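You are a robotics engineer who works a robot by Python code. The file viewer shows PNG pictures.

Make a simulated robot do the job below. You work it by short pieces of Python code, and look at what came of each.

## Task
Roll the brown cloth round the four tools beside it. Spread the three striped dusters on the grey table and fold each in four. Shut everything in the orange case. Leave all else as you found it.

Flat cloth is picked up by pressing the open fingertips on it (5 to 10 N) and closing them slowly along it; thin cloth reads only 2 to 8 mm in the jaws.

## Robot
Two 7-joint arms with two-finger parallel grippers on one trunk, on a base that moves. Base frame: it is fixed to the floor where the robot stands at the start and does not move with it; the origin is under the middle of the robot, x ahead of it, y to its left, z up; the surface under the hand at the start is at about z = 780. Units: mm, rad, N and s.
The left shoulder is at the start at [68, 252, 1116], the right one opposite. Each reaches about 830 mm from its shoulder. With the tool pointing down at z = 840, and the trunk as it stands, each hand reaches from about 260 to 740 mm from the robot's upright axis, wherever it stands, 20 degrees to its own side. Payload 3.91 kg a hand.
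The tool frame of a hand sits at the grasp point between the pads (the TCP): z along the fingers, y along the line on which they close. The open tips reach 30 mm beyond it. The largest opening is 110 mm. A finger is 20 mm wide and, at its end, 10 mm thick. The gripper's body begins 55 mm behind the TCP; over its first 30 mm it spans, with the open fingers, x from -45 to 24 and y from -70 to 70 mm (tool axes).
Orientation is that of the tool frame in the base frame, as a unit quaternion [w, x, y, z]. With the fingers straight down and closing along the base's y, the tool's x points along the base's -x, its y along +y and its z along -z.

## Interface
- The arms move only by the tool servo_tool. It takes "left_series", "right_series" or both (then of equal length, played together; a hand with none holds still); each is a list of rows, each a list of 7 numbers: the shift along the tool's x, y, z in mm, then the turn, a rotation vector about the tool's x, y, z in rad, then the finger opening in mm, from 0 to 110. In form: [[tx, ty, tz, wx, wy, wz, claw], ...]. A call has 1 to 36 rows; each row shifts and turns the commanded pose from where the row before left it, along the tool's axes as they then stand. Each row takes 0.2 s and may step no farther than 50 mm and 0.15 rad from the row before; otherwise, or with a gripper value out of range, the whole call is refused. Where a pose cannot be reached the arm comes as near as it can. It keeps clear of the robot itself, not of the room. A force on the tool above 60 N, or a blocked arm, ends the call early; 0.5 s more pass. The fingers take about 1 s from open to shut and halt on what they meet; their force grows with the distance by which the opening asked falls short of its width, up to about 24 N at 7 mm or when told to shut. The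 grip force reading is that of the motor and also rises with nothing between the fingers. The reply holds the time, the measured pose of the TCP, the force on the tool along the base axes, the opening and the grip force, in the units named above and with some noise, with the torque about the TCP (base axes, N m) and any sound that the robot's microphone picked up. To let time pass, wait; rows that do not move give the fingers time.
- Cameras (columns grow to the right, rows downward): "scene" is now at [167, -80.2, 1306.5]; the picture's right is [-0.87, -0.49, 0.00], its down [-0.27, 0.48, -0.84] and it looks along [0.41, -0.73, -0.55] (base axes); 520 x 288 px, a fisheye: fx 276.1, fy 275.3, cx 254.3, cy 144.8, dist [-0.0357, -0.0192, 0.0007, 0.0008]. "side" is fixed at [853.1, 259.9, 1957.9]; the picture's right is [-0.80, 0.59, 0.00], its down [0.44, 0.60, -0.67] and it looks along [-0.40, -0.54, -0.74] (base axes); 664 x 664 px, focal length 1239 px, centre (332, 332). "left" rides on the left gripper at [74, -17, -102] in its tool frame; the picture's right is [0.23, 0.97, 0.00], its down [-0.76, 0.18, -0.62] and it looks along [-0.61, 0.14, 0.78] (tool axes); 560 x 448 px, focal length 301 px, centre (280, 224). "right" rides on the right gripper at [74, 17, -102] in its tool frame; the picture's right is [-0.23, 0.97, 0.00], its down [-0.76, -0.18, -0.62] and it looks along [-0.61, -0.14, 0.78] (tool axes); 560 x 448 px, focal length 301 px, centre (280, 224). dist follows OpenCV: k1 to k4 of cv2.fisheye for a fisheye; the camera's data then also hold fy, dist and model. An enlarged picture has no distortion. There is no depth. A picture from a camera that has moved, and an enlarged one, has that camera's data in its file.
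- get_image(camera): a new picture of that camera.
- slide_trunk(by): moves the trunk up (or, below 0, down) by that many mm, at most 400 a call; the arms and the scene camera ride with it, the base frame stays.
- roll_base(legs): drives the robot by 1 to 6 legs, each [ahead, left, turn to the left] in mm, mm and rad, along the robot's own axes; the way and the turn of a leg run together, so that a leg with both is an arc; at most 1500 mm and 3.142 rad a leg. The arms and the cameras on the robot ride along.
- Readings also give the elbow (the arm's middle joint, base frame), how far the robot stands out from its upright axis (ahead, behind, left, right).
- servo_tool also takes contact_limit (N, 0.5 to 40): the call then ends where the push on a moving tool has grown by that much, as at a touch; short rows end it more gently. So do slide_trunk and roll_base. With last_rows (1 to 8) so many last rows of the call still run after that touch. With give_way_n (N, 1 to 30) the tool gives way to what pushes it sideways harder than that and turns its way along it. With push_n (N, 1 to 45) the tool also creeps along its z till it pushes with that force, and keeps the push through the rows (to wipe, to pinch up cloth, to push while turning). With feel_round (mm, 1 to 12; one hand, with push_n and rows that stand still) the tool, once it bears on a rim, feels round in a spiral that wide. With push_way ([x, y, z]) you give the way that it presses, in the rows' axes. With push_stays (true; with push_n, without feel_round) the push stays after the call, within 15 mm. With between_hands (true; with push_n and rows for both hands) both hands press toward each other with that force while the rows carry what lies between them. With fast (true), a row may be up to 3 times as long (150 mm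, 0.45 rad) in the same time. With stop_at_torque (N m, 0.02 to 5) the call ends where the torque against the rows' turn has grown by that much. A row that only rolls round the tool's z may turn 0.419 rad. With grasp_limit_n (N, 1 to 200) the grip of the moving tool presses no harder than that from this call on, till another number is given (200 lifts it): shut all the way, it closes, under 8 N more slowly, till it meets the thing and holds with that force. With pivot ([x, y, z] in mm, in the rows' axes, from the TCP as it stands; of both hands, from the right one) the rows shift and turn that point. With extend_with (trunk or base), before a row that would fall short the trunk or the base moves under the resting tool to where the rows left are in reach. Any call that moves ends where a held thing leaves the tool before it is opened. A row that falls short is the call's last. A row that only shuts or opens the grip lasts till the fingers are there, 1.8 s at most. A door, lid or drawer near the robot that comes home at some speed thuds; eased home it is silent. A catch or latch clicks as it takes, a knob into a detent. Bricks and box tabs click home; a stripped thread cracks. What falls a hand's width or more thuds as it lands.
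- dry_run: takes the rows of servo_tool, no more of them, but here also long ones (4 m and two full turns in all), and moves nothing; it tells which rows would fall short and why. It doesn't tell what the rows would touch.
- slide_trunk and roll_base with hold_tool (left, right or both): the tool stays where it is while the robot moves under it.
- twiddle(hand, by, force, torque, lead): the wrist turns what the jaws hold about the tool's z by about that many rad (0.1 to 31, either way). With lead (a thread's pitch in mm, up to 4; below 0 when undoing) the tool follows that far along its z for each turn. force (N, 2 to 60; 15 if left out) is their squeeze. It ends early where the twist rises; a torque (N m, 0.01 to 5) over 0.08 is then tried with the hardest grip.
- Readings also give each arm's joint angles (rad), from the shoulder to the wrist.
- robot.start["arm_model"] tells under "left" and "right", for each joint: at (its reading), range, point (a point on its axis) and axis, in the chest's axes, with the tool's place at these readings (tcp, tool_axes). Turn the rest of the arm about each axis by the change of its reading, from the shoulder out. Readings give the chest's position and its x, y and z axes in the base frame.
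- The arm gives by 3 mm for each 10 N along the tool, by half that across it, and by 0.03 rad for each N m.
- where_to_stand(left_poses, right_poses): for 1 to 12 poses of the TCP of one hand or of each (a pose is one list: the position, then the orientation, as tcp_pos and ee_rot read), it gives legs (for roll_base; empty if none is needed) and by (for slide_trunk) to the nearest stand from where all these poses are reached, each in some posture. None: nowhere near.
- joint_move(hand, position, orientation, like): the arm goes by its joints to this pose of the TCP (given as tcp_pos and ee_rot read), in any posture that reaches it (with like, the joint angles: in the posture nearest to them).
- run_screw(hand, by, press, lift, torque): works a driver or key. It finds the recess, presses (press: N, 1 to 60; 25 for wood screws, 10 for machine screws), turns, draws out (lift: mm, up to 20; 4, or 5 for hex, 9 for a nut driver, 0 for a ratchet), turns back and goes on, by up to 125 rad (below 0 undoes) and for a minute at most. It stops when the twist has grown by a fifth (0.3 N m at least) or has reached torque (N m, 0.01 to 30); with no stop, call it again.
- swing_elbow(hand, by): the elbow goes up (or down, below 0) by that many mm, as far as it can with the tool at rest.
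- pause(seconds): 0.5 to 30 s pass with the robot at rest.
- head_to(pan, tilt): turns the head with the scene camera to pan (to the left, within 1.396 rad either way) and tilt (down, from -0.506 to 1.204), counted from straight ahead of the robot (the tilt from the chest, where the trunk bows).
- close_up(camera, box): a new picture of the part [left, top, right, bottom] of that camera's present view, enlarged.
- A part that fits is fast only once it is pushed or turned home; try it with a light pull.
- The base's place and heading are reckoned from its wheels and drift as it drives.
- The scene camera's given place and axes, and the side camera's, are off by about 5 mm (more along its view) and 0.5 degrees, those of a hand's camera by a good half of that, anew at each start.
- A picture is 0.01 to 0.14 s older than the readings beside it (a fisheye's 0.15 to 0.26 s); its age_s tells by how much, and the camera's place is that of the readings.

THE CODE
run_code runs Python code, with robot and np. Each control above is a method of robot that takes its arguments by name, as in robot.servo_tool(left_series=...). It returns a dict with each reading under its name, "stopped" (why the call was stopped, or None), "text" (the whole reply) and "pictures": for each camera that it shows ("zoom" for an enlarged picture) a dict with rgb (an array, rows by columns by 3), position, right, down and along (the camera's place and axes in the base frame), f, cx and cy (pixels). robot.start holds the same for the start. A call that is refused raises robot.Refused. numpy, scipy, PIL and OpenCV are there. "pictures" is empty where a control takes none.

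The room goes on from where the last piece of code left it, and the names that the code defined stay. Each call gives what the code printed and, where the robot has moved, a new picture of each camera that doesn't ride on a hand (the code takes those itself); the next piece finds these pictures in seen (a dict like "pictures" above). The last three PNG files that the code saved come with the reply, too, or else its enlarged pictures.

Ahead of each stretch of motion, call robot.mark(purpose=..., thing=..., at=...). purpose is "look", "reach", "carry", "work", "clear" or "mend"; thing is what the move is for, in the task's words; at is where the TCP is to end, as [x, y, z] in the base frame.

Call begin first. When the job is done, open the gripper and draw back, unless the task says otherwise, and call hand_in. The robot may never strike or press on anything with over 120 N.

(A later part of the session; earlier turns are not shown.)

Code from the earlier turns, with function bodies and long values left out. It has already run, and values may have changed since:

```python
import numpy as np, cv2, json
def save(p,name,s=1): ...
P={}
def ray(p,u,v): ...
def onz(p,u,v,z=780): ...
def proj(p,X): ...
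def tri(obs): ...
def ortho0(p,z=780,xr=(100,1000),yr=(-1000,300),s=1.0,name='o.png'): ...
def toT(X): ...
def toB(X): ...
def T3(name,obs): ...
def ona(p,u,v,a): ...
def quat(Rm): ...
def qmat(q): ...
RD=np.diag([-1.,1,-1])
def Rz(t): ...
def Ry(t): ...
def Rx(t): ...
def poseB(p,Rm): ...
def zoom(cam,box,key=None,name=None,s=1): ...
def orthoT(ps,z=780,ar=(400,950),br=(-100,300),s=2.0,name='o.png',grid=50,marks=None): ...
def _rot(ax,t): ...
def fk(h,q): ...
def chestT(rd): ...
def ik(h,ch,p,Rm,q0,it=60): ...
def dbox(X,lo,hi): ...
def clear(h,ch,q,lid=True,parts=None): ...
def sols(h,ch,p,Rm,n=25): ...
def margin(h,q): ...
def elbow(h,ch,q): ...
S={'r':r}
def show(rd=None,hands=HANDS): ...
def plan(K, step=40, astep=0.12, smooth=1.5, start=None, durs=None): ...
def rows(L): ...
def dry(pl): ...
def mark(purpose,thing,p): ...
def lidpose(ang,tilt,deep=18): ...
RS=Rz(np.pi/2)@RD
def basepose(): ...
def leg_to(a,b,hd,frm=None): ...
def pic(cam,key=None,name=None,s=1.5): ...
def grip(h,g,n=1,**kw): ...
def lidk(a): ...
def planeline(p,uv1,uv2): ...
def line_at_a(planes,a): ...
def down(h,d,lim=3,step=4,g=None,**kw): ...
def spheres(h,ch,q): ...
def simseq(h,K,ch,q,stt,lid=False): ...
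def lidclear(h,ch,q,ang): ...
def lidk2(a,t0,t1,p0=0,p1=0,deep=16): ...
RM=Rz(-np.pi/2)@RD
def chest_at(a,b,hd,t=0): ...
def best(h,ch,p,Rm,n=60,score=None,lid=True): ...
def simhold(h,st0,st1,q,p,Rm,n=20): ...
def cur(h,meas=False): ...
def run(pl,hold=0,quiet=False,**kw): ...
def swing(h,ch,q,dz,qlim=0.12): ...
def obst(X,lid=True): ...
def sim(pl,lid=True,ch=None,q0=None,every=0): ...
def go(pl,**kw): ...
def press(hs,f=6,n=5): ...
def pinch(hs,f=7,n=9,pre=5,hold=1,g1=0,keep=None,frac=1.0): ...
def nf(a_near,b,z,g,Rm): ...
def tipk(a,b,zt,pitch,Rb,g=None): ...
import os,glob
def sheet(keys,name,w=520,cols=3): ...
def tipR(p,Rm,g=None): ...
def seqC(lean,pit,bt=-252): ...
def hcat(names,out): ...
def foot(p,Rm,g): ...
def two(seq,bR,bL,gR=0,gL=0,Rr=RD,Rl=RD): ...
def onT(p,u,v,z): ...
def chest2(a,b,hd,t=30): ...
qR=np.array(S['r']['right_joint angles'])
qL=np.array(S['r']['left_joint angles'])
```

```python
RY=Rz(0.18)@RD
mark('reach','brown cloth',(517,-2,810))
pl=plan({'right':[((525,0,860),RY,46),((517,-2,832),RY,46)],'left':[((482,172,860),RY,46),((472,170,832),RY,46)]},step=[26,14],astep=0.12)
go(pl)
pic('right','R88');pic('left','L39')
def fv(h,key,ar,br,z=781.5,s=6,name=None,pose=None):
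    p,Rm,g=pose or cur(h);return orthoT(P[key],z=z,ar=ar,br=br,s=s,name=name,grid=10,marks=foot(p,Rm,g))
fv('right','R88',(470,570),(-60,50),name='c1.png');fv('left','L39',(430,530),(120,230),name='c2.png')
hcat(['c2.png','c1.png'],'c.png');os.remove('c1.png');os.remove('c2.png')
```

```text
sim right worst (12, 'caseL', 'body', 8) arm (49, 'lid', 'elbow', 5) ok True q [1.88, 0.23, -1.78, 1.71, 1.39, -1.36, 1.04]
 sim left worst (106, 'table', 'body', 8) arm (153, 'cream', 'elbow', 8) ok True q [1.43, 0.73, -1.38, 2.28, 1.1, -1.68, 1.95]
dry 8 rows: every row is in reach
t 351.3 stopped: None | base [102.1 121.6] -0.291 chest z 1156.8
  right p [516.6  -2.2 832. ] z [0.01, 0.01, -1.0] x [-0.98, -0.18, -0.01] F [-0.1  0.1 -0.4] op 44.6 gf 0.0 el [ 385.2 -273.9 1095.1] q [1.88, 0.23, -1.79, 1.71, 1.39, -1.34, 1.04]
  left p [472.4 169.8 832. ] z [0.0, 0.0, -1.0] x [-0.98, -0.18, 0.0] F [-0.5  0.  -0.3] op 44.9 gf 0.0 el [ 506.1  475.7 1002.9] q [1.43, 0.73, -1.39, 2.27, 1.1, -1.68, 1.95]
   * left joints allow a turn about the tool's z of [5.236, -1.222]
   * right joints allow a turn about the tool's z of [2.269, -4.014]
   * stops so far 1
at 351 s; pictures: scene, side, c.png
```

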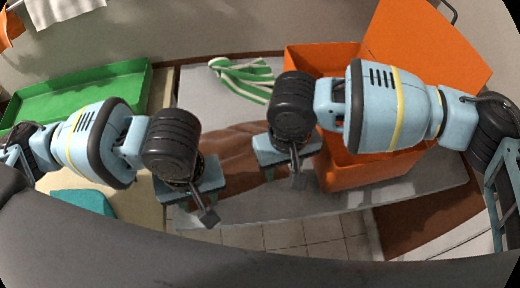

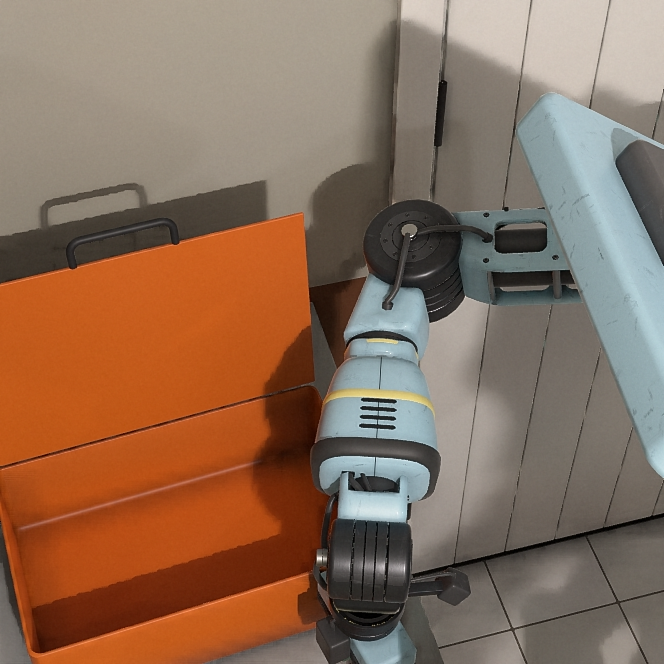

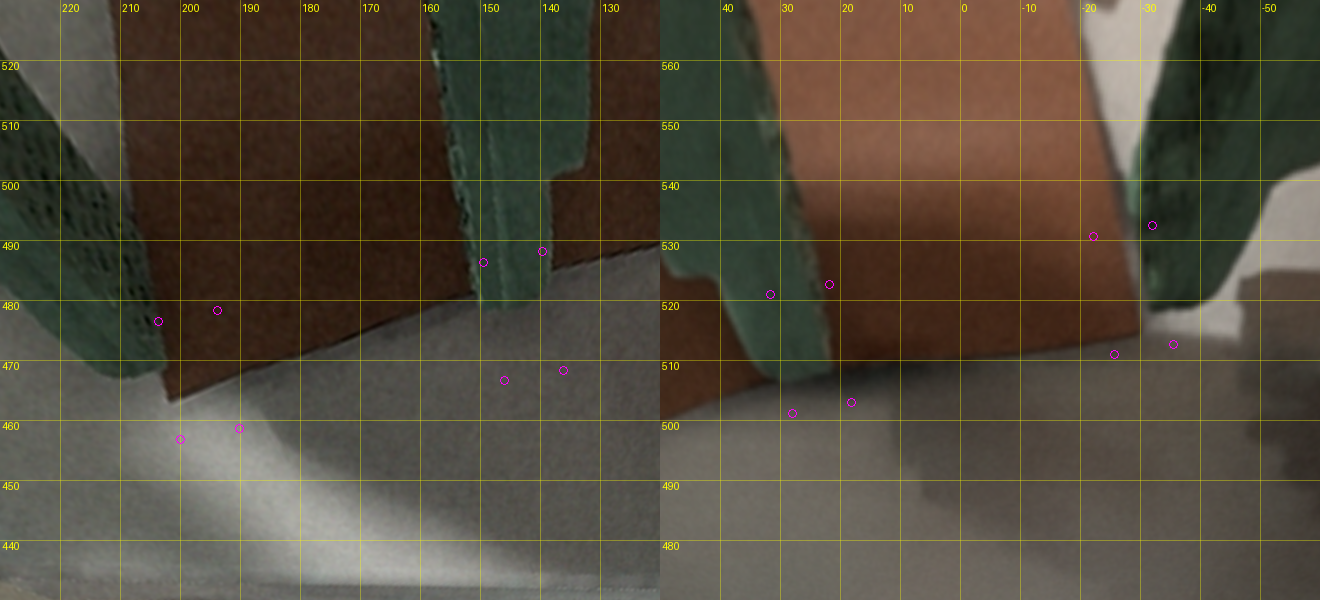

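```python
RYR=Rz(0.13)@RD;RYL=Rz(0.31)@RD
go(plan({'right':[((513,0,813),RYR,46)],'left':[((477,173,812.5),RYL,46)]},step=9,smooth=0.5),quiet=True)
pinch(['right','left'],f=7,n=8,pre=4,keep={'right':RYR[:,1],'left':-RYL[:,1]},frac=0.75)
pic('right','R89','r.png',1.3);pic('left','L40','l.png',1.3)
```

```text
sim right worst (11, 'caseL', 'body', 0) arm (50, 'lid', 'elbow', 0) ok True q [1.85, 0.22, -1.81, 1.69, 1.36, -1.32, 1.1]
 sim left worst (86, 'table', 'body', 3) arm (146, 'cream', 'fore', 3) ok True q [1.38, 0.74, -1.39, 2.24, 1.05, -1.65, 2.04]
dry 3 rows: every row is in reach
t 355.0 stopped: None | base [102.1 121.6] -0.291 chest z 1156.8
  right p [511.5  17.3 810. ] z [0.0, -0.0, -1.0] x [-0.99, -0.13, -0.0] F [ 0.1 -1.4  6.3] op 2.3 gf 23.4 el [ 389.9 -255.2 1078. ] q [1.83, 0.18, -1.8, 1.67, 1.35, -1.34, 1.12]
  left p [482.6 156.4 809.8] z [0.01, 0.0, -1.0] x [-0.95, -0.31, -0.01] F [-1.2  2.1  7.6] op 4.4 gf 2.9 el [503.1 463.6 988.1] q [1.39, 0.68, -1.38, 2.18, 1.04, -1.66, 2.04]
   * left joints allow a turn about the tool's z of [5.236, -1.222]
   * right joints allow a turn about the tool's z of [1.92, -4.014]
   * stops so far 1
at 355 s; pictures: scene, side, r.png, l.png
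```

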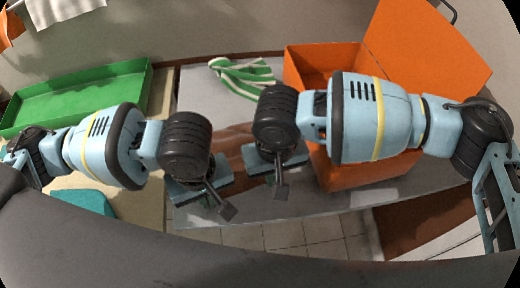

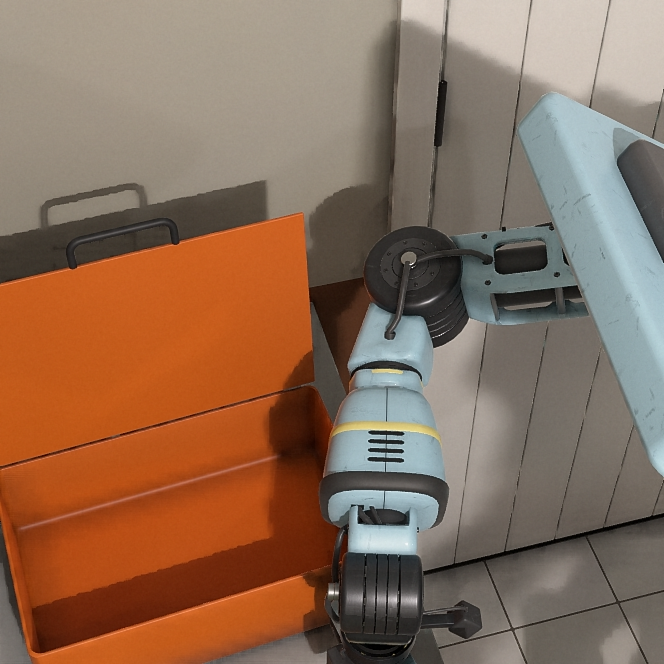

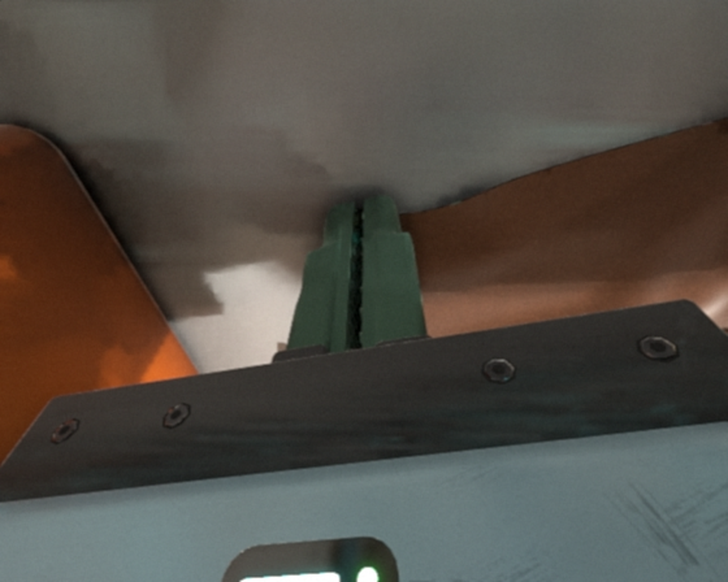

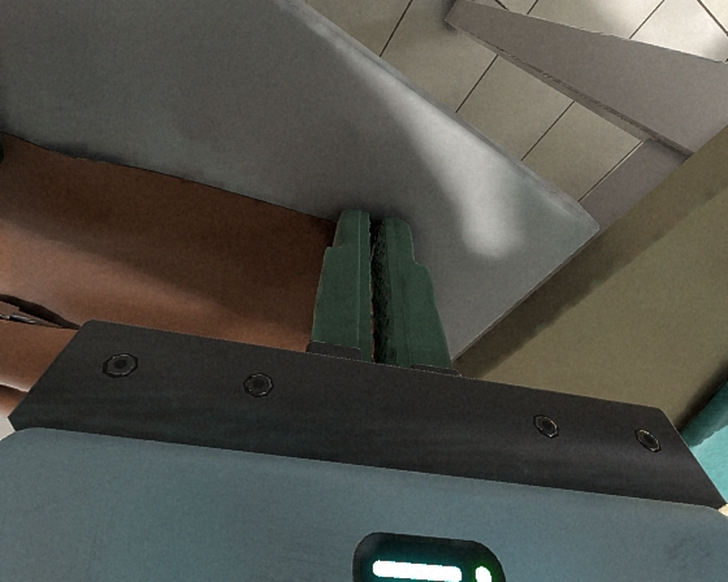

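```python
grip('left',0)
def kk(a,b,z,t,yw): return tipR((a,b,z),Rz(yw)@Ry(-t)@RD,0)
KR=[kk(478,21,792,0.0,0.05),kk(505,22,825,0.0,0.05),kk(560,23,838,-0.1,0.03),kk(608,24,818,-0.25,0.02),kk(628,25,798,-0.3,0.02)]
KL=[kk(470,160,792,0.0,0.1),kk(500,161,830,0.0,0.08),kk(560,162,845,-0.1,0.03),kk(612,163,820,-0.3,0.02),kk(632,164,796,-0.45,0.02)]
mark('work','brown cloth',KR[-1][0])
pl=plan({'right':KR,'left':KL},step=[10,14,16,14,9],astep=0.1)
sim(pl,every=6)
go(pl)
pic('right','R90','r.png',1.3);pic('left','L41','l.png',1.3)
z=zoom('scene',[170,85,300,215],'sc48','z.png',1.7)
```

```text
t 355.7 stopped: None | base [102.1 121.6] -0.291 chest z 1156.5
  left p [482.7 156.3 809.8] z [0.01, 0.0, -1.0] x [-0.95, -0.31, -0.01] F [-0.9  2.1  7.2] op 4.4 gf 2.6 el [503.1 463.6 988.1] q [1.39, 0.68, -1.38, 2.18, 1.04, -1.66, 2.04]
   * left_mean force [-0.26, 2.39, 7.45]
   * right_mean force [-0.15, -1.27, 5.61]
   * left joints allow a turn about the tool's z of [5.236, -1.222]
   * stops so far 1
    right 0 True [511.4  17.4 808.4] el [ 389.8 -253.9 1078. ] [1.83, 0.17, -1.8, 1.67, 1.35, -1.34, 1.12] (32, 'caseL', 'body')
    right 6 True [488.7  21.4 835.1] el [ 388.4 -263.4 1089.7] [1.86, 0.2, -1.77, 1.79, 1.37, -1.38, 1.28] (38, 'caseL', 'body')
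    right 12 True [557.4  23.  866.2] el [ 403.4 -228.7 1104.2] [1.9, 0.09, -1.7, 1.44, 1.55, -1.47, 1.03] (46, 'caseL', 'body')
    right 18 True [620.   24.4 842.7] el [ 414.5 -139.3 1085.4] [1.84, -0.18, -1.69, 0.77, 1.66, -1.59, 0.64] (30, 'caseL', 'body')
    right 22 False [636.9  25.2 826.7] el [ 406.7  -74.2 1072.9] [1.77, -0.37, -1.6, 0.34, 1.55, -1.65, 0.41] (28, 'caseL', 'body')
 sim right worst (28, 'caseL', 'body', 22) arm (53, 'lid', 'elbow', 4) ok False q [1.77, -0.37, -1.6, 0.34, 1.55, -1.65, 0.41]
    left 0 True [482.8 156.  807.6] el [502.4 463.3 987.8] [1.38, 0.68, -1.39, 2.18, 1.03, -1.65, 2.03] (82, 'table', 'body')
    left 6 True [481.9 160.4 837.1] el [ 511.1  467.  1006.5] [1.45, 0.7, -1.38, 2.23, 1.12, -1.68, 1.85] (111, 'table', 'body')
    left 12 True [556.9 162.  872.9] el [ 524.5  466.  1035.8] [1.56, 0.71, -1.28, 1.99, 1.34, -1.69, 1.55] (145, 'table', 'body')
    left 18 True [626.  163.4 843.2] el [ 533.6  431.9 1029.9] [1.57, 0.61, -1.27, 1.51, 1.51, -1.71, 1.18] (107, 'table', 'body')
    left 22 True [645.  164.3 823. ] el [ 536.7  406.8 1023.4] [1.56, 0.53, -1.27, 1.27, 1.57, -1.75, 1.04] (81, 'table', 'body')
 sim left worst (81, 'table', 'body', 22) arm (138, 'tray', 'fore', 22) ok True q [1.56, 0.53, -1.27, 1.27, 1.57, -1.75, 1.04]
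 sim right worst (28, 'caseL', 'body', 22) arm (53, 'lid', 'elbow', 4) ok False q [1.77, -0.37, -1.6, 0.34, 1.55, -1.65, 0.41]
 sim left worst (81, 'table', 'body', 22) arm (138, 'tray', 'fore', 22) ok True q [1.56, 0.53, -1.27, 1.27, 1.57, -1.75, 1.04]
dry 22 rows: right hand would fall short: row 21 (row 21: the arm would meet the robot's body; short by 5.0 mm and 0.0 rad; the last pose is in reach with the trunk moved by -50.0 mm; with extend_with the robot looks for a place from which the rows are in reach)
Traceback (most recent call last):
  File "code153", line 8, in <module>
    go(pl)
    ~~^^^^
  File "code55", line 28, in go
    if not dry(pl): raise RuntimeError('short in dry run; not run')
                    ^^^^^^^^^^^^^^^^^^^^^^^^^^^^^^^^^^^^^^^^^^^^^^^
RuntimeError: short in dry run; not run
at 356 s; pictures: scene, side
```

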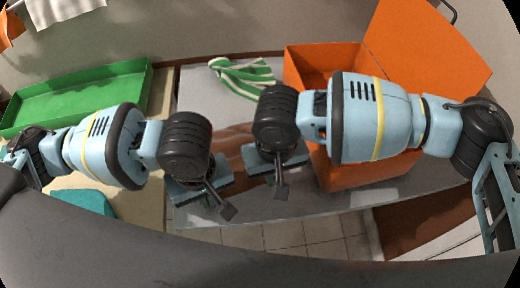

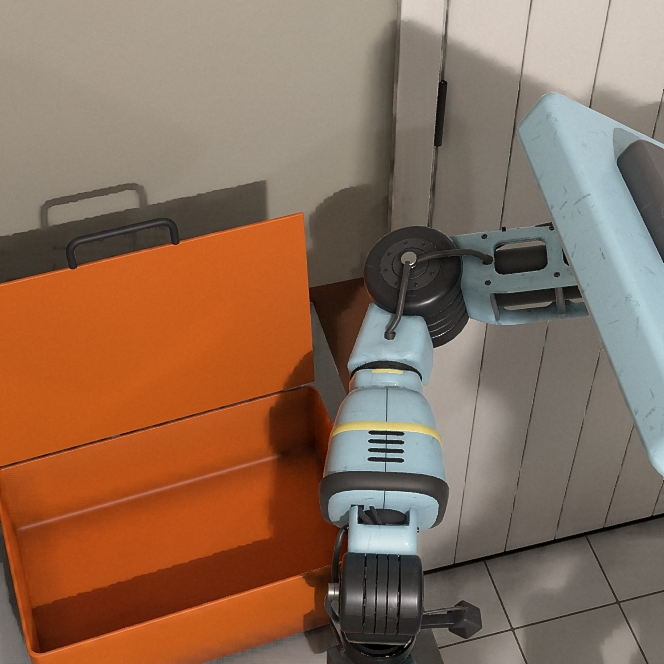

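```python
KR[3]=kk(608,24,818,-0.15,0.02);KR[4]=kk(628,25,798,-0.18,0.02)
pl=plan({'right':KR[:2],'left':KL[:2]},step=[10,14],astep=0.1,smooth=1)
go(pl)
pic('right','R90','r.png',1.3);pic('left','L41','l.png',1.3)
```

```text
sim right worst (32, 'caseL', 'body', 0) arm (53, 'lid', 'elbow', 4) ok True q [1.89, 0.19, -1.74, 1.74, 1.41, -1.4, 1.24]
 sim left worst (82, 'table', 'body', 0) arm (140, 'cream', 'elbow', 0) ok True q [1.5, 0.71, -1.34, 2.21, 1.19, -1.7, 1.8]
dry 9 rows: every row is in reach
t 357.9 stopped: None | base [102.1 121.6] -0.291 chest z 1156.4
  right p [504.6  22.  853.2] z [-0.01, -0.0, -1.0] x [-1.0, -0.05, 0.01] F [-0.2  0.2 -0.7] op 2.3 gf 24.1 el [ 391.9 -259.8 1096. ] q [1.88, 0.19, -1.73, 1.74, 1.41, -1.42, 1.24]
  left p [500.4 161.5 860.2] z [-0.01, -0.0, -1.0] x [-1.0, -0.09, 0.01] F [-0.6  0.4 -0.4] op 2.5 gf 24.2 el [ 516.2  468.8 1018.1] q [1.49, 0.71, -1.32, 2.21, 1.19, -1.71, 1.8]
   * left joints allow a turn about the tool's z of [4.887, -1.222]
   * right joints allow a turn about the tool's z of [1.745, -4.189]
   * stops so far 1
at 358 s; pictures: scene, side, r.png, l.png
```

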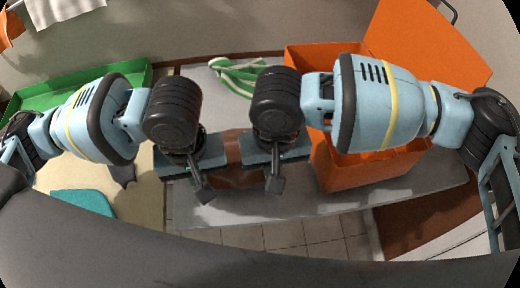

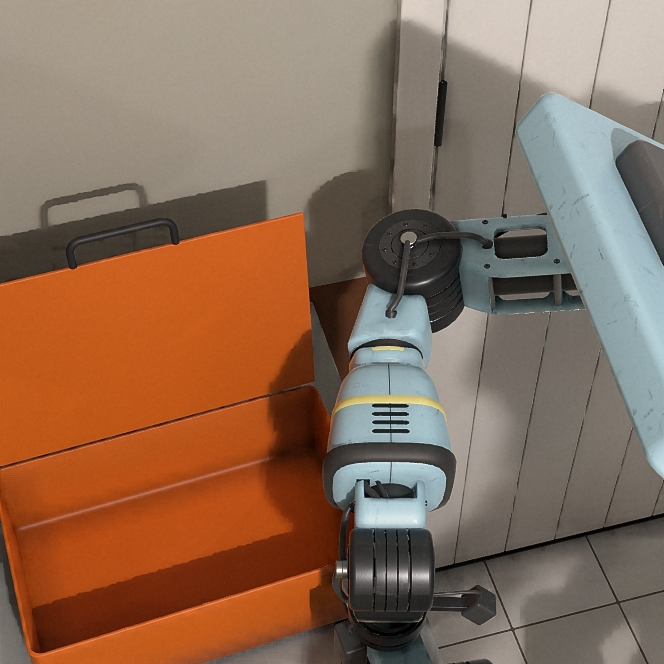

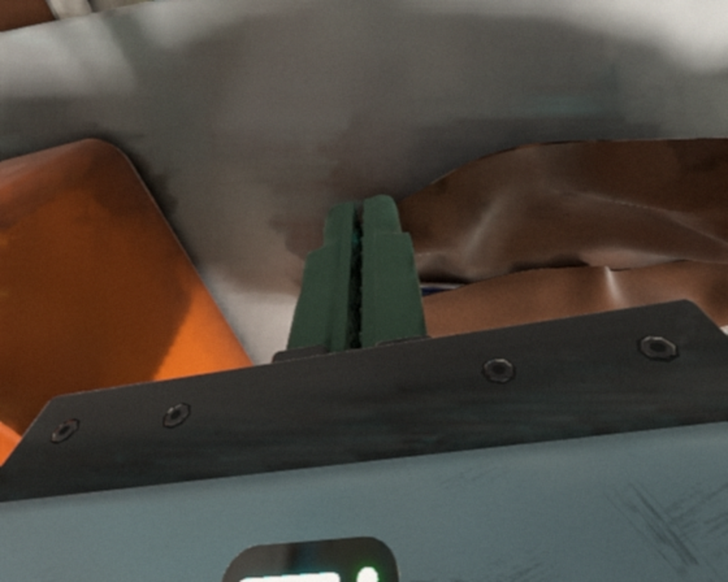

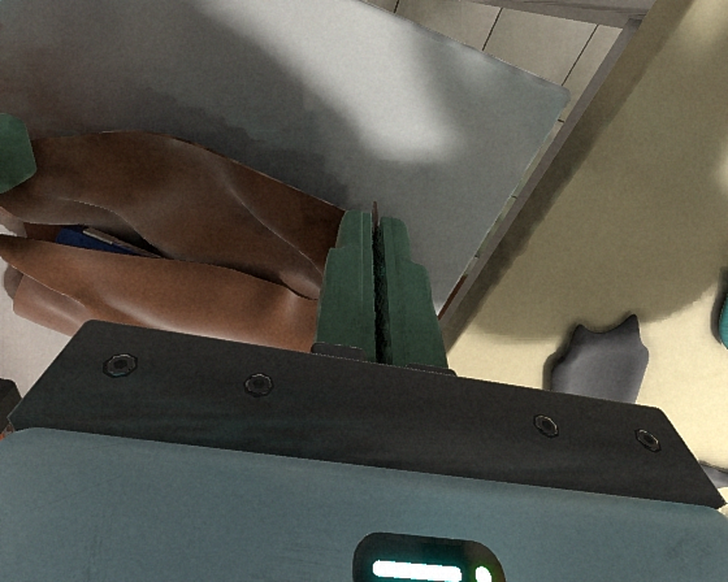

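```python
KR2=[kk(560,21,838,-0.1,0.03),kk(608,22,818,-0.15,0.02),kk(628,23,799,-0.18,0.02)]
KL2=[kk(560,164,845,-0.1,0.03),kk(612,165,820,-0.3,0.02),kk(632,166,797,-0.45,0.02)]
pl=plan({'right':KR2,'left':KL2},step=[16,14,9],astep=0.1,smooth=1.2)
go(pl)
pic('right','R91','r.png',1.3);pic('left','L42','l.png',1.3)
z=zoom('scene',[170,85,300,215],'sc48','z.png',1.7)
```

```text
sim right worst (27, 'caseL', 'body', 13) arm (53, 'lid', 'elbow', 0) ok True q [1.81, -0.17, -1.69, 0.77, 1.59, -1.52, 0.64]
 sim left worst (82, 'table', 'body', 14) arm (137, 'tray', 'fore', 14) ok True q [1.56, 0.53, -1.26, 1.28, 1.56, -1.76, 1.04]
dry 14 rows: every row is in reach
t 361.2 stopped: None | base [102.1 121.6] -0.291 chest z 1155.7
  right p [632.8  23.8 830.8] z [-0.17, 0.0, -0.99] x [-0.99, -0.02, 0.17] F [-0.8 -0.8  4.3] op 2.3 gf 23.9 el [ 414.3 -144.2 1077.9] q [1.82, -0.16, -1.67, 0.8, 1.58, -1.52, 0.65]
  left p [645.  165.1 827.6] z [-0.43, -0.01, -0.9] x [-0.9, -0.01, 0.43] F [-1.6  0.3  7.8] op 2.3 gf 24.7 el [ 537.2  407.5 1022. ] q [1.56, 0.53, -1.25, 1.28, 1.56, -1.77, 1.04]
   * left joints allow a turn about the tool's z of [4.014, -1.92]
   * right joints allow a turn about the tool's z of [2.269, -3.491]
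   * stops so far 1
at 361 s; pictures: scene, side, r.png, l.png, z.png
```

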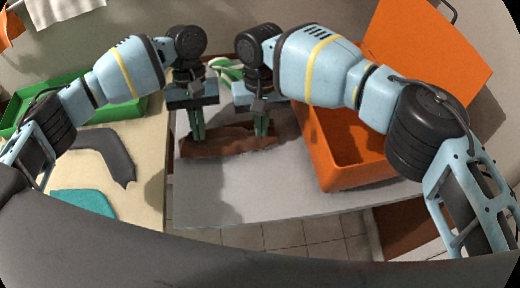

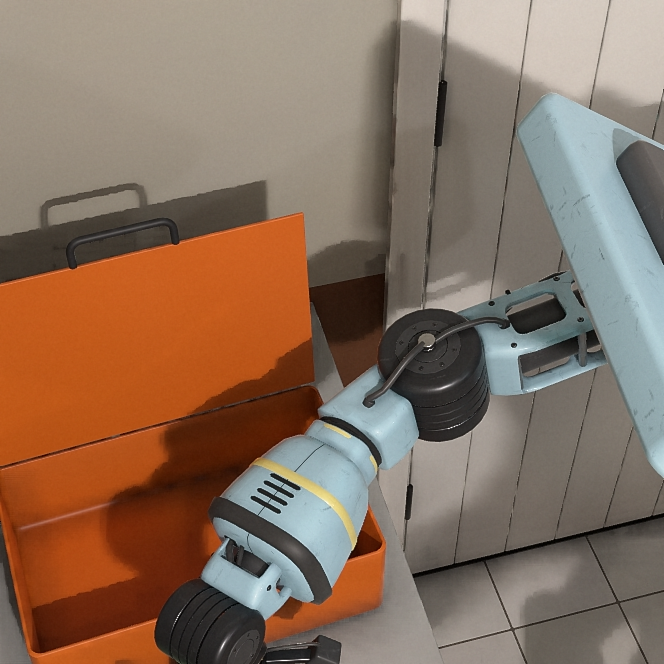

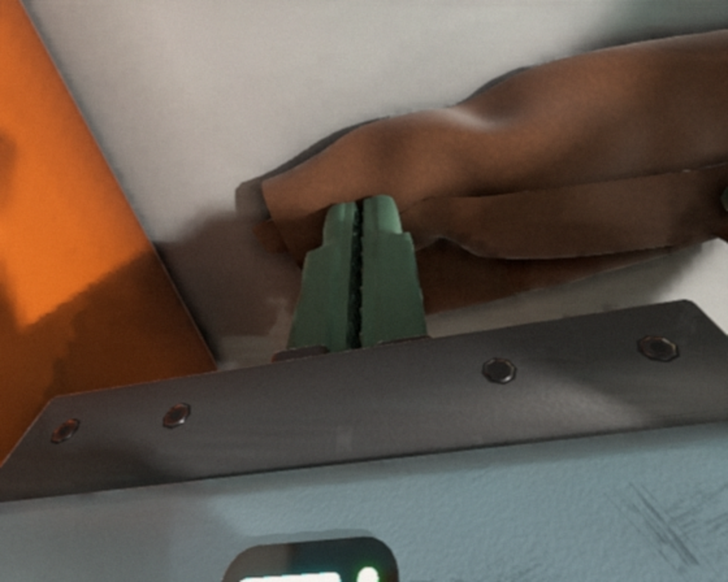

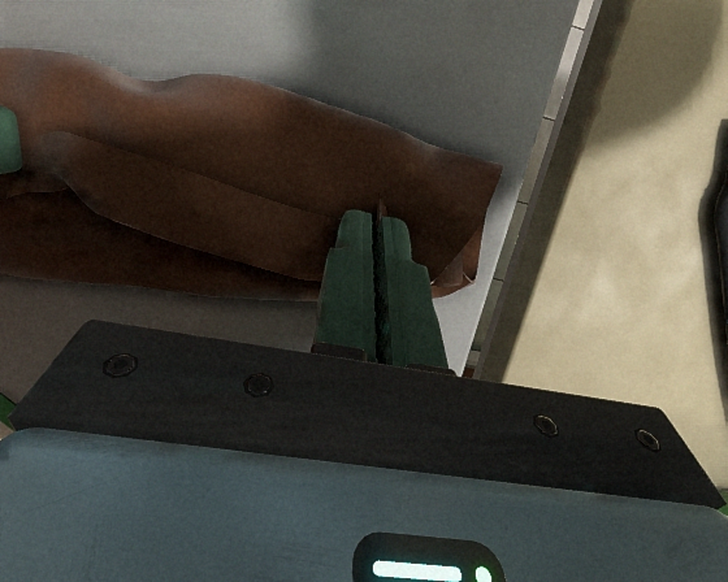

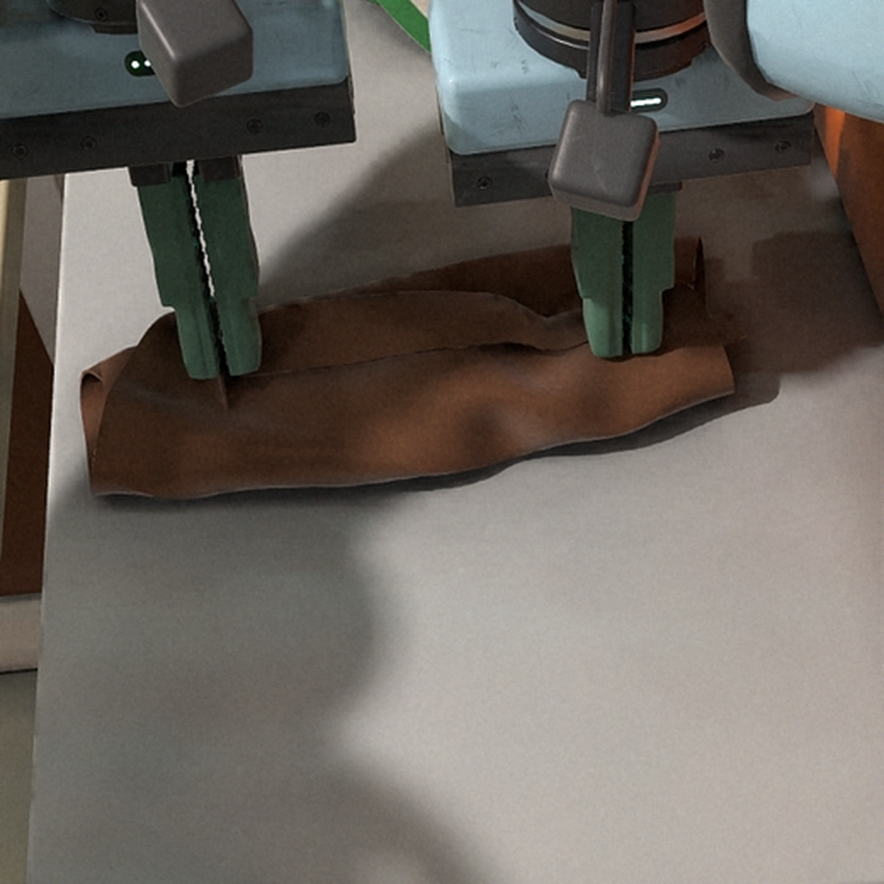

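```python
KR2=[kk(634,23,810,-0.12,0.02),kk(668,23,810,-0.02,0.04),kk(682,24,795,0.03,0.06)]
KL2=[kk(636,166,810,-0.42,0.02),kk(664,166,810,-0.45,0.04),kk(674,166,795,-0.5,0.06)]
pl=plan({'right':KR2,'left':KL2},step=[8,10,7],astep=0.1,smooth=1)
go(pl)
pic('right','R92','r.png',1.3);pic('left','L43','l.png',1.3)
z=zoom('scene',[170,70,300,200],'sc49','z.png',1.7)
```

```text
sim right worst (26, 'caseL', 'body', 7) arm (75, 'caseL', 'fore', 0) ok True q [1.82, -0.22, -1.69, 0.68, 1.49, -1.34, 0.56]
 sim left worst (77, 'table', 'body', 9) arm (87, 'wallB', 'wrist', 9) ok True q [1.61, 0.42, -1.25, 0.95, 1.56, -1.8, 0.87]
dry 9 rows: every row is in reach
t 363.4 stopped: None | base [102.1 121.6] -0.291 chest z 1155.7
  right p [681.6  25.5 830.3] z [0.04, 0.0, -1.0] x [-1.0, -0.06, -0.04] F [-0.9 -0.1 10.7] op 2.3 gf 23.5 el [ 414.4 -130.4 1079.9] q [1.82, -0.21, -1.67, 0.7, 1.47, -1.35, 0.58]
  left p [687.9 166.5 821.9] z [-0.47, -0.02, -0.88] x [-0.88, -0.05, 0.47] F [-1.3 -0.9 -0.3] op 2.5 gf 24.1 el [ 544.8  368.4 1029. ] q [1.61, 0.42, -1.24, 0.96, 1.55, -1.8, 0.88]
   * left joints allow a turn about the tool's z of [3.84, -2.094]
   * right joints allow a turn about the tool's z of [2.443, -3.491]
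   * stops so far 1
at 364 s; pictures: scene, side, r.png, l.png, z.png
```

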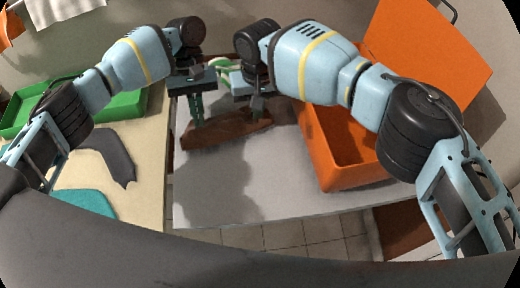

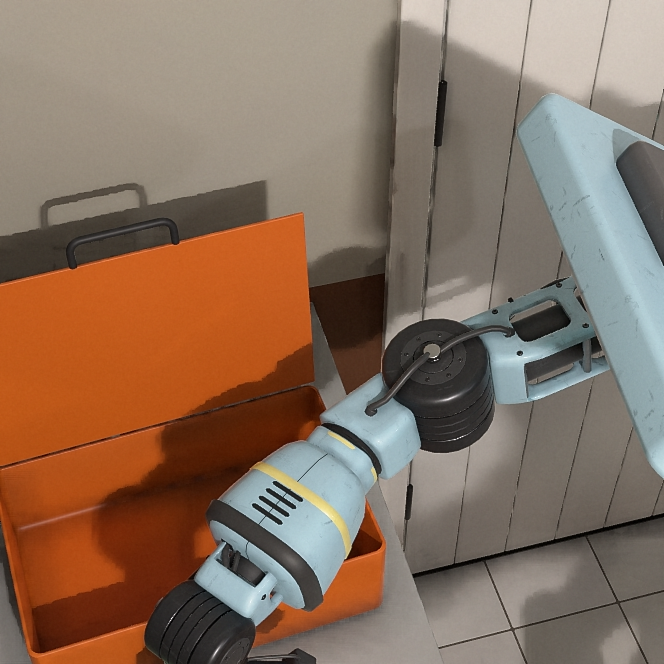

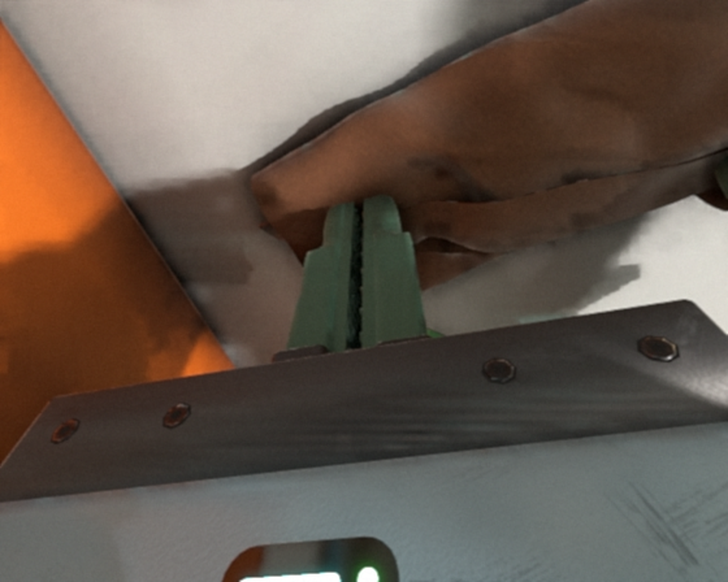

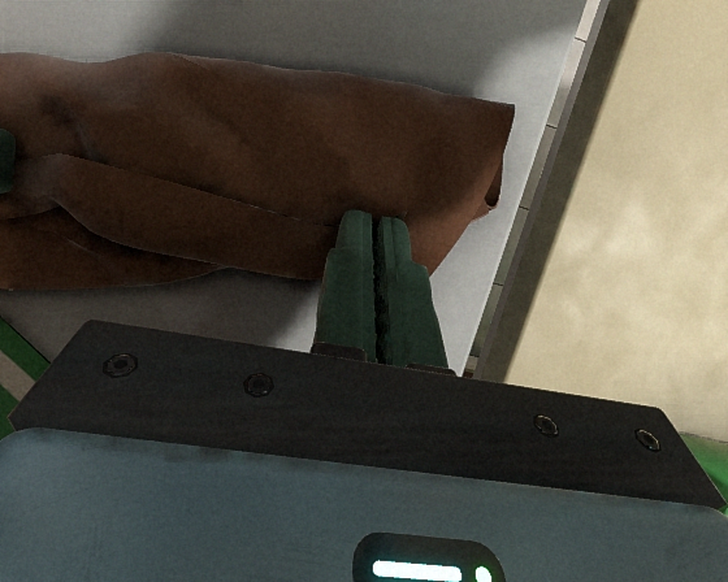

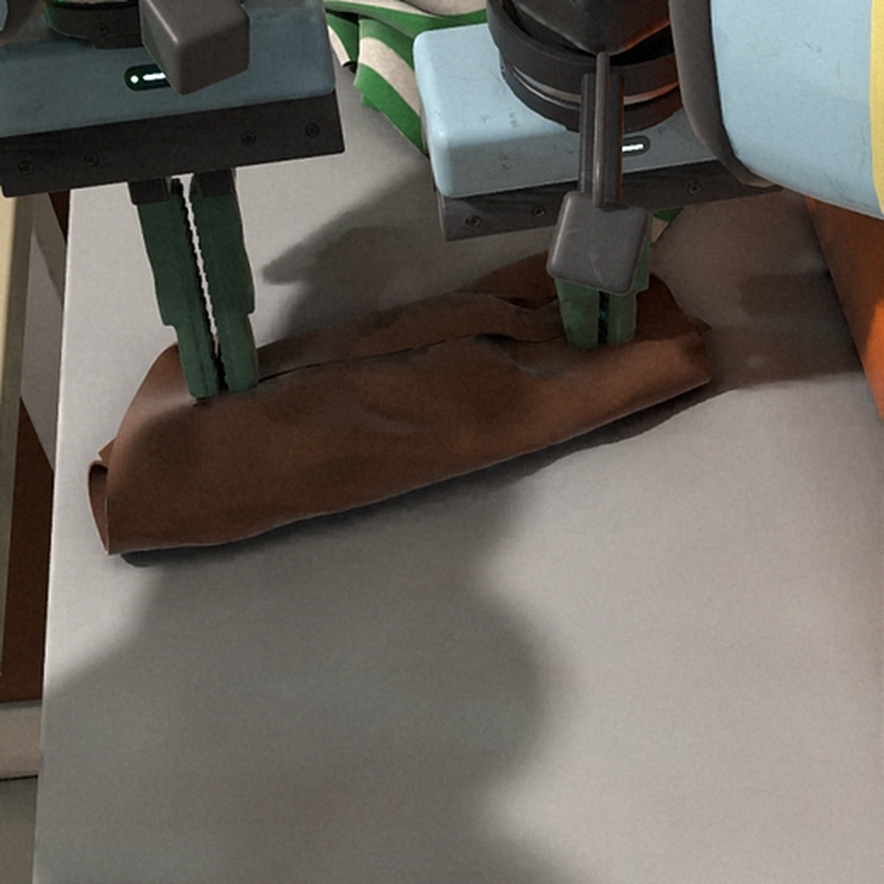

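```python
mark('clear','brown cloth roll',(640,30,900))
pr,Rr,_=cur('right',True);pl_,Rl,_=cur('left')
K={'right':[(pr+[1,0,2],Rr,16),(pr+[4,0,26],Rr,22),((630,20,905),Ry(-0.1)@Rz(0.9)@RD,70)],
   'left':[(pl_+[2,0,-2],Rl,16),(pl_+[16,2,20],Rl,22),((600,290,920),Rz(-0.5)@RD,40)]}
pl=plan(K,step=[6,14,24],durs=[1.5,None,None],smooth=1,astep=0.13)
go(pl)
pic('right','R93','r.png',1.3)
z=zoom('scene',[170,70,300,200],'sc50','z.png',1.7)
orthoT(z,z=795,ar=(560,760),br=(-60,240),s=3.5,name='c.png',grid=20)
```

```text
sim right worst (26, 'caseL', 'body', 0) arm (76, 'caseL', 'fore', 0) ok True q [1.97, 0.04, -1.66, 1.28, 1.47, -1.41, 0.07]
 sim left worst (77, 'table', 'body', 1) arm (78, 'wallB', 'wrist', 4) ok True q [1.59, 1.08, -1.17, 2.09, 1.4, -1.68, 0.75]
dry 12 rows: every row is in reach
t 367.3 stopped: None | base [102.1 121.6] -0.291 chest z 1156.5
  right p [629.9  19.5 905.3] z [0.1, 0.01, -0.99] x [-0.61, -0.79, -0.07] F [-0.2  0.  -0.6] op 70.2 gf 0.0 el [ 410.6 -214.2 1131.9] q [1.98, 0.04, -1.69, 1.29, 1.49, -1.38, 0.07]
  left p [600.5 289.1 919.6] z [-0.0, -0.0, -1.0] x [-0.88, 0.48, 0.0] F [-0.6  0.2 -0.3] op 39.6 gf 0.0 el [ 475.7  570.1 1083. ] q [1.58, 1.08, -1.17, 2.09, 1.4, -1.67, 0.75]
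   * left joints allow a turn about the tool's z of [3.665, -2.269]
   * right joints allow a turn about the tool's z of [2.967, -2.967]
   * stops so far 1
at 367 s; pictures: scene, side, r.png, z.png, c.png
```

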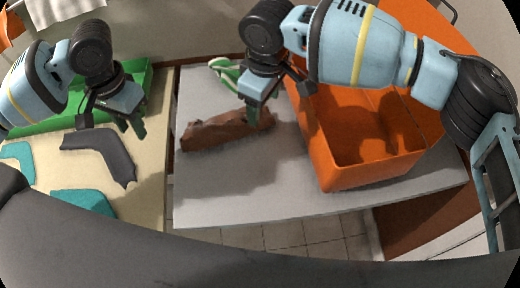

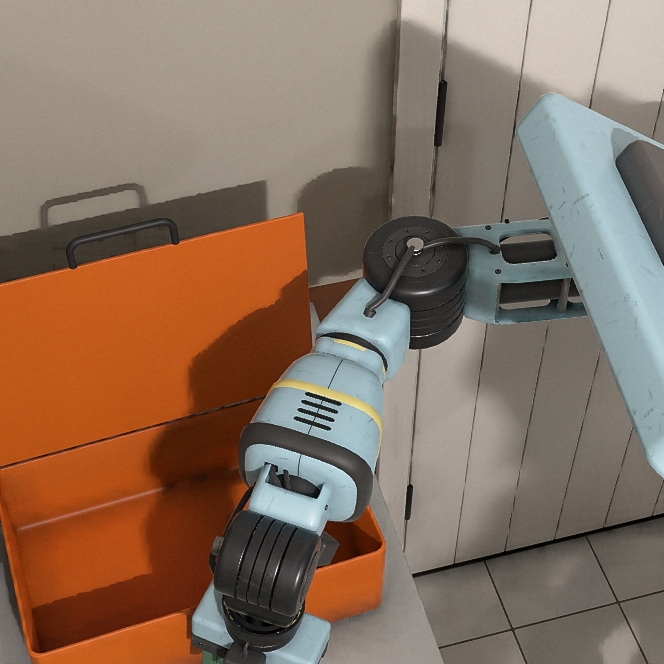

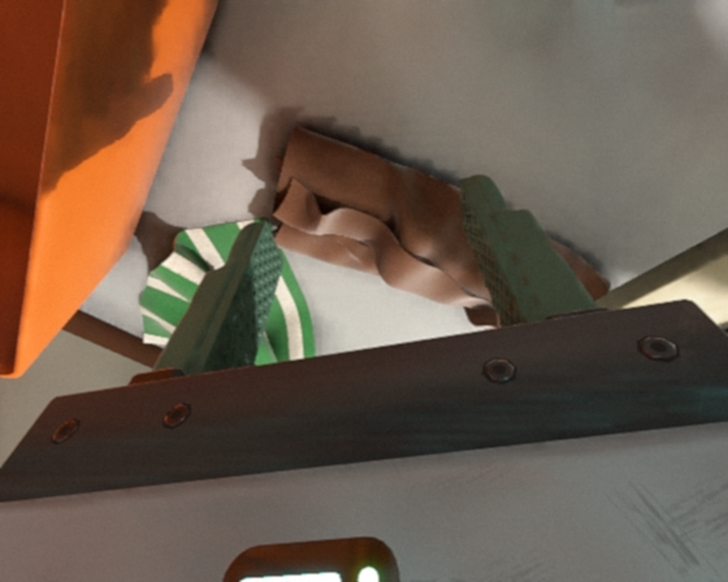

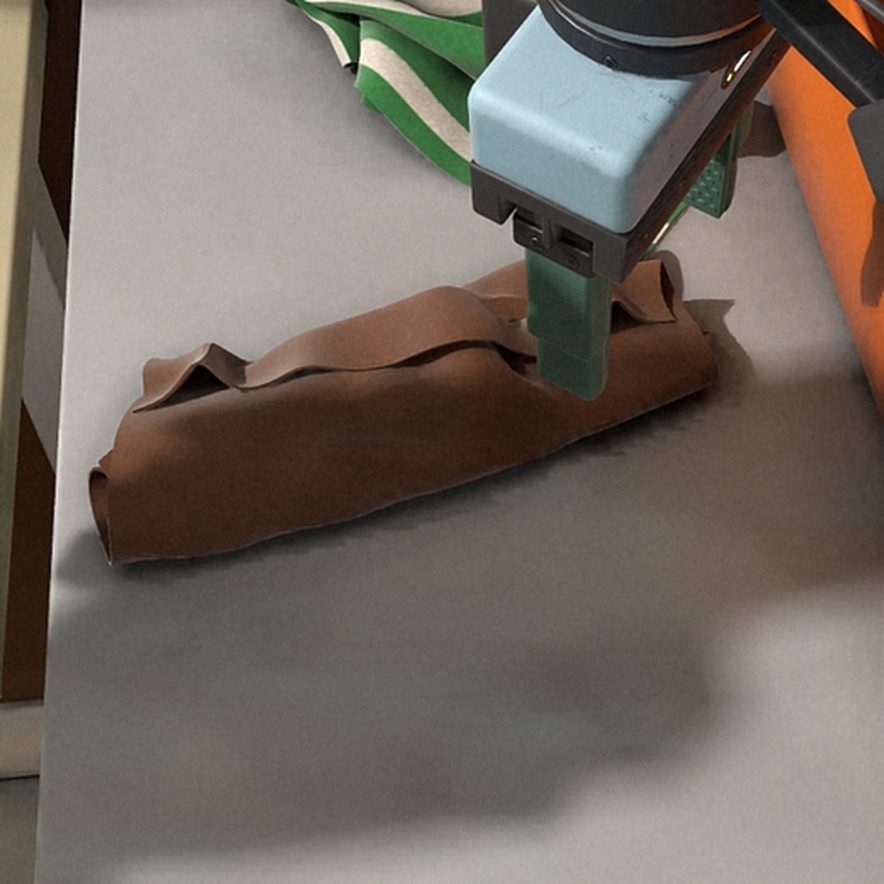

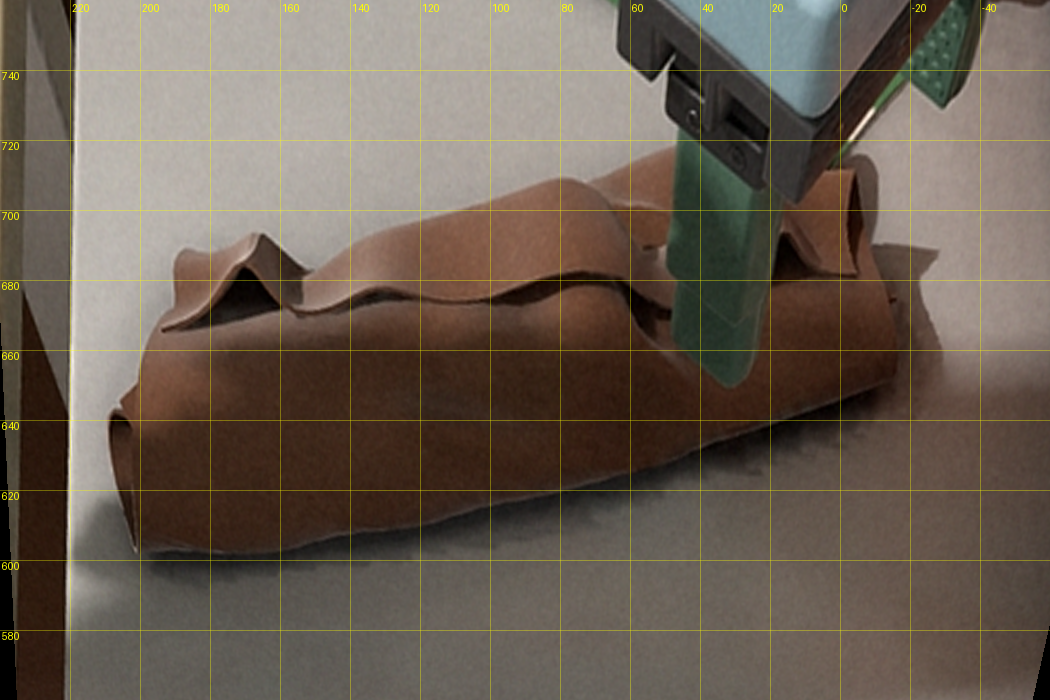

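```python
orthoT(P['R93'],z=795,ar=(560,760),br=(-60,240),s=3.5,name='c.png',grid=20)
RQ=Rz(0.23)@RS
mark('reach','brown cloth roll',(651,96,816))
pl=plan({'right':[((648,88,880),RQ,102),((651,96,850),RQ,102)]},step=[26,20],astep=0.13)
go(pl)
pic('right','R94','r.png',1.3)
fv('right','R94',(580,730),(-20,170),z=797,s=4.5,name='c1.png')
```

```text
sim right worst (78, 'lid', 'elbow', 0) arm (78, 'lid', 'elbow', 0) ok True q [1.86, -0.31, -1.72, 0.75, 1.54, -1.39, -1.02]
dry 10 rows: right hand would fall short: row 9 (row 9: the arm would meet the robot's body; short by 7.0 mm and 0.0 rad; the last pose is in reach with the trunk moved by -150.0 mm; with extend_with the robot looks for a place from which the rows are in reach)
Traceback (most recent call last):
  File "code158", line 5, in <module>
    go(pl)
    ~~^^^^
  File "code55", line 28, in go
    if not dry(pl): raise RuntimeError('short in dry run; not run')
                    ^^^^^^^^^^^^^^^^^^^^^^^^^^^^^^^^^^^^^^^^^^^^^^^
RuntimeError: short in dry run; not run
at 367 s; pictures: scene, side, c.png
```

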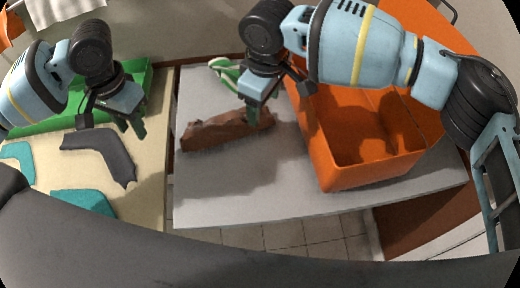

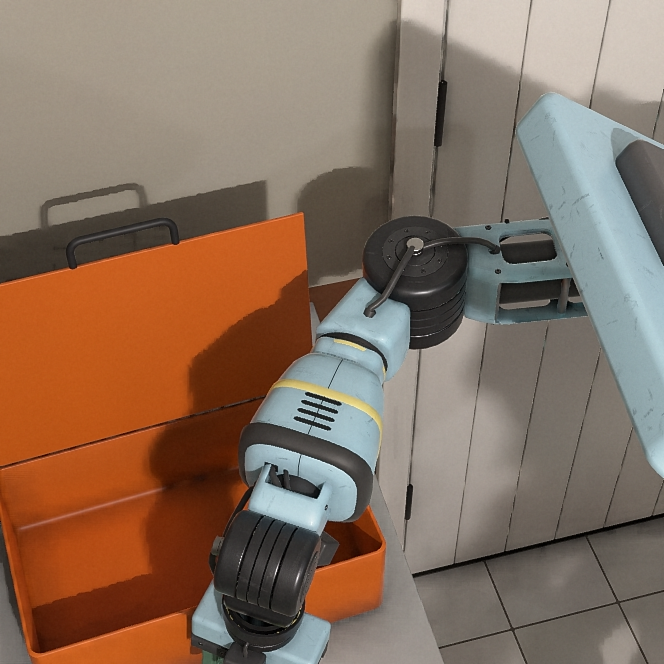

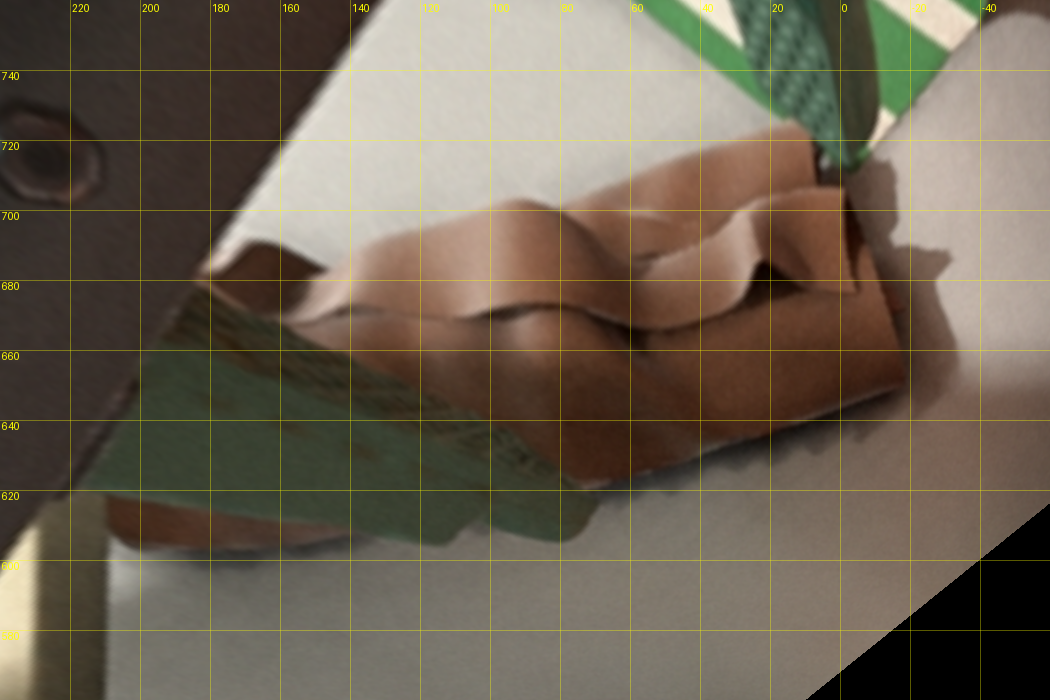

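```python
RQ=Rz(0.23)@Rx(0.22)@RS
mark('reach','brown cloth roll',tipR((653,96,787),RQ)[0])
pl=plan({'right':[tipR((650,90,855),RQ,102),tipR((653,96,825),RQ,102)]},step=[26,20],astep=0.13)
go(pl)
pic('right','R94','r.png',1.3)
fv('right','R94',(580,730),(-20,170),z=797,s=4.5,name='c1.png')
```

```text
sim right worst (49, 'caseL', 'cam', 11) arm (78, 'lid', 'elbow', 0) ok True q [1.82, -0.21, -1.61, 0.79, 1.63, -1.34, -1.12]
dry 11 rows: every row is in reach
t 369.8 stopped: None | base [102.1 121.6] -0.291 chest z 1156.5
  right p [654.8  89.8 853.3] z [-0.05, 0.21, -0.98] x [0.21, -0.95, -0.22] F [-0.4  0.  -0.6] op 100.1 gf 0.0 el [ 415.2 -127.1 1082. ] q [1.82, -0.22, -1.59, 0.78, 1.61, -1.35, -1.11]
   * right joints allow a turn about the tool's z of [4.014, -1.745]
   * stops so far 1
at 370 s; pictures: scene, side, r.png, c1.png
```

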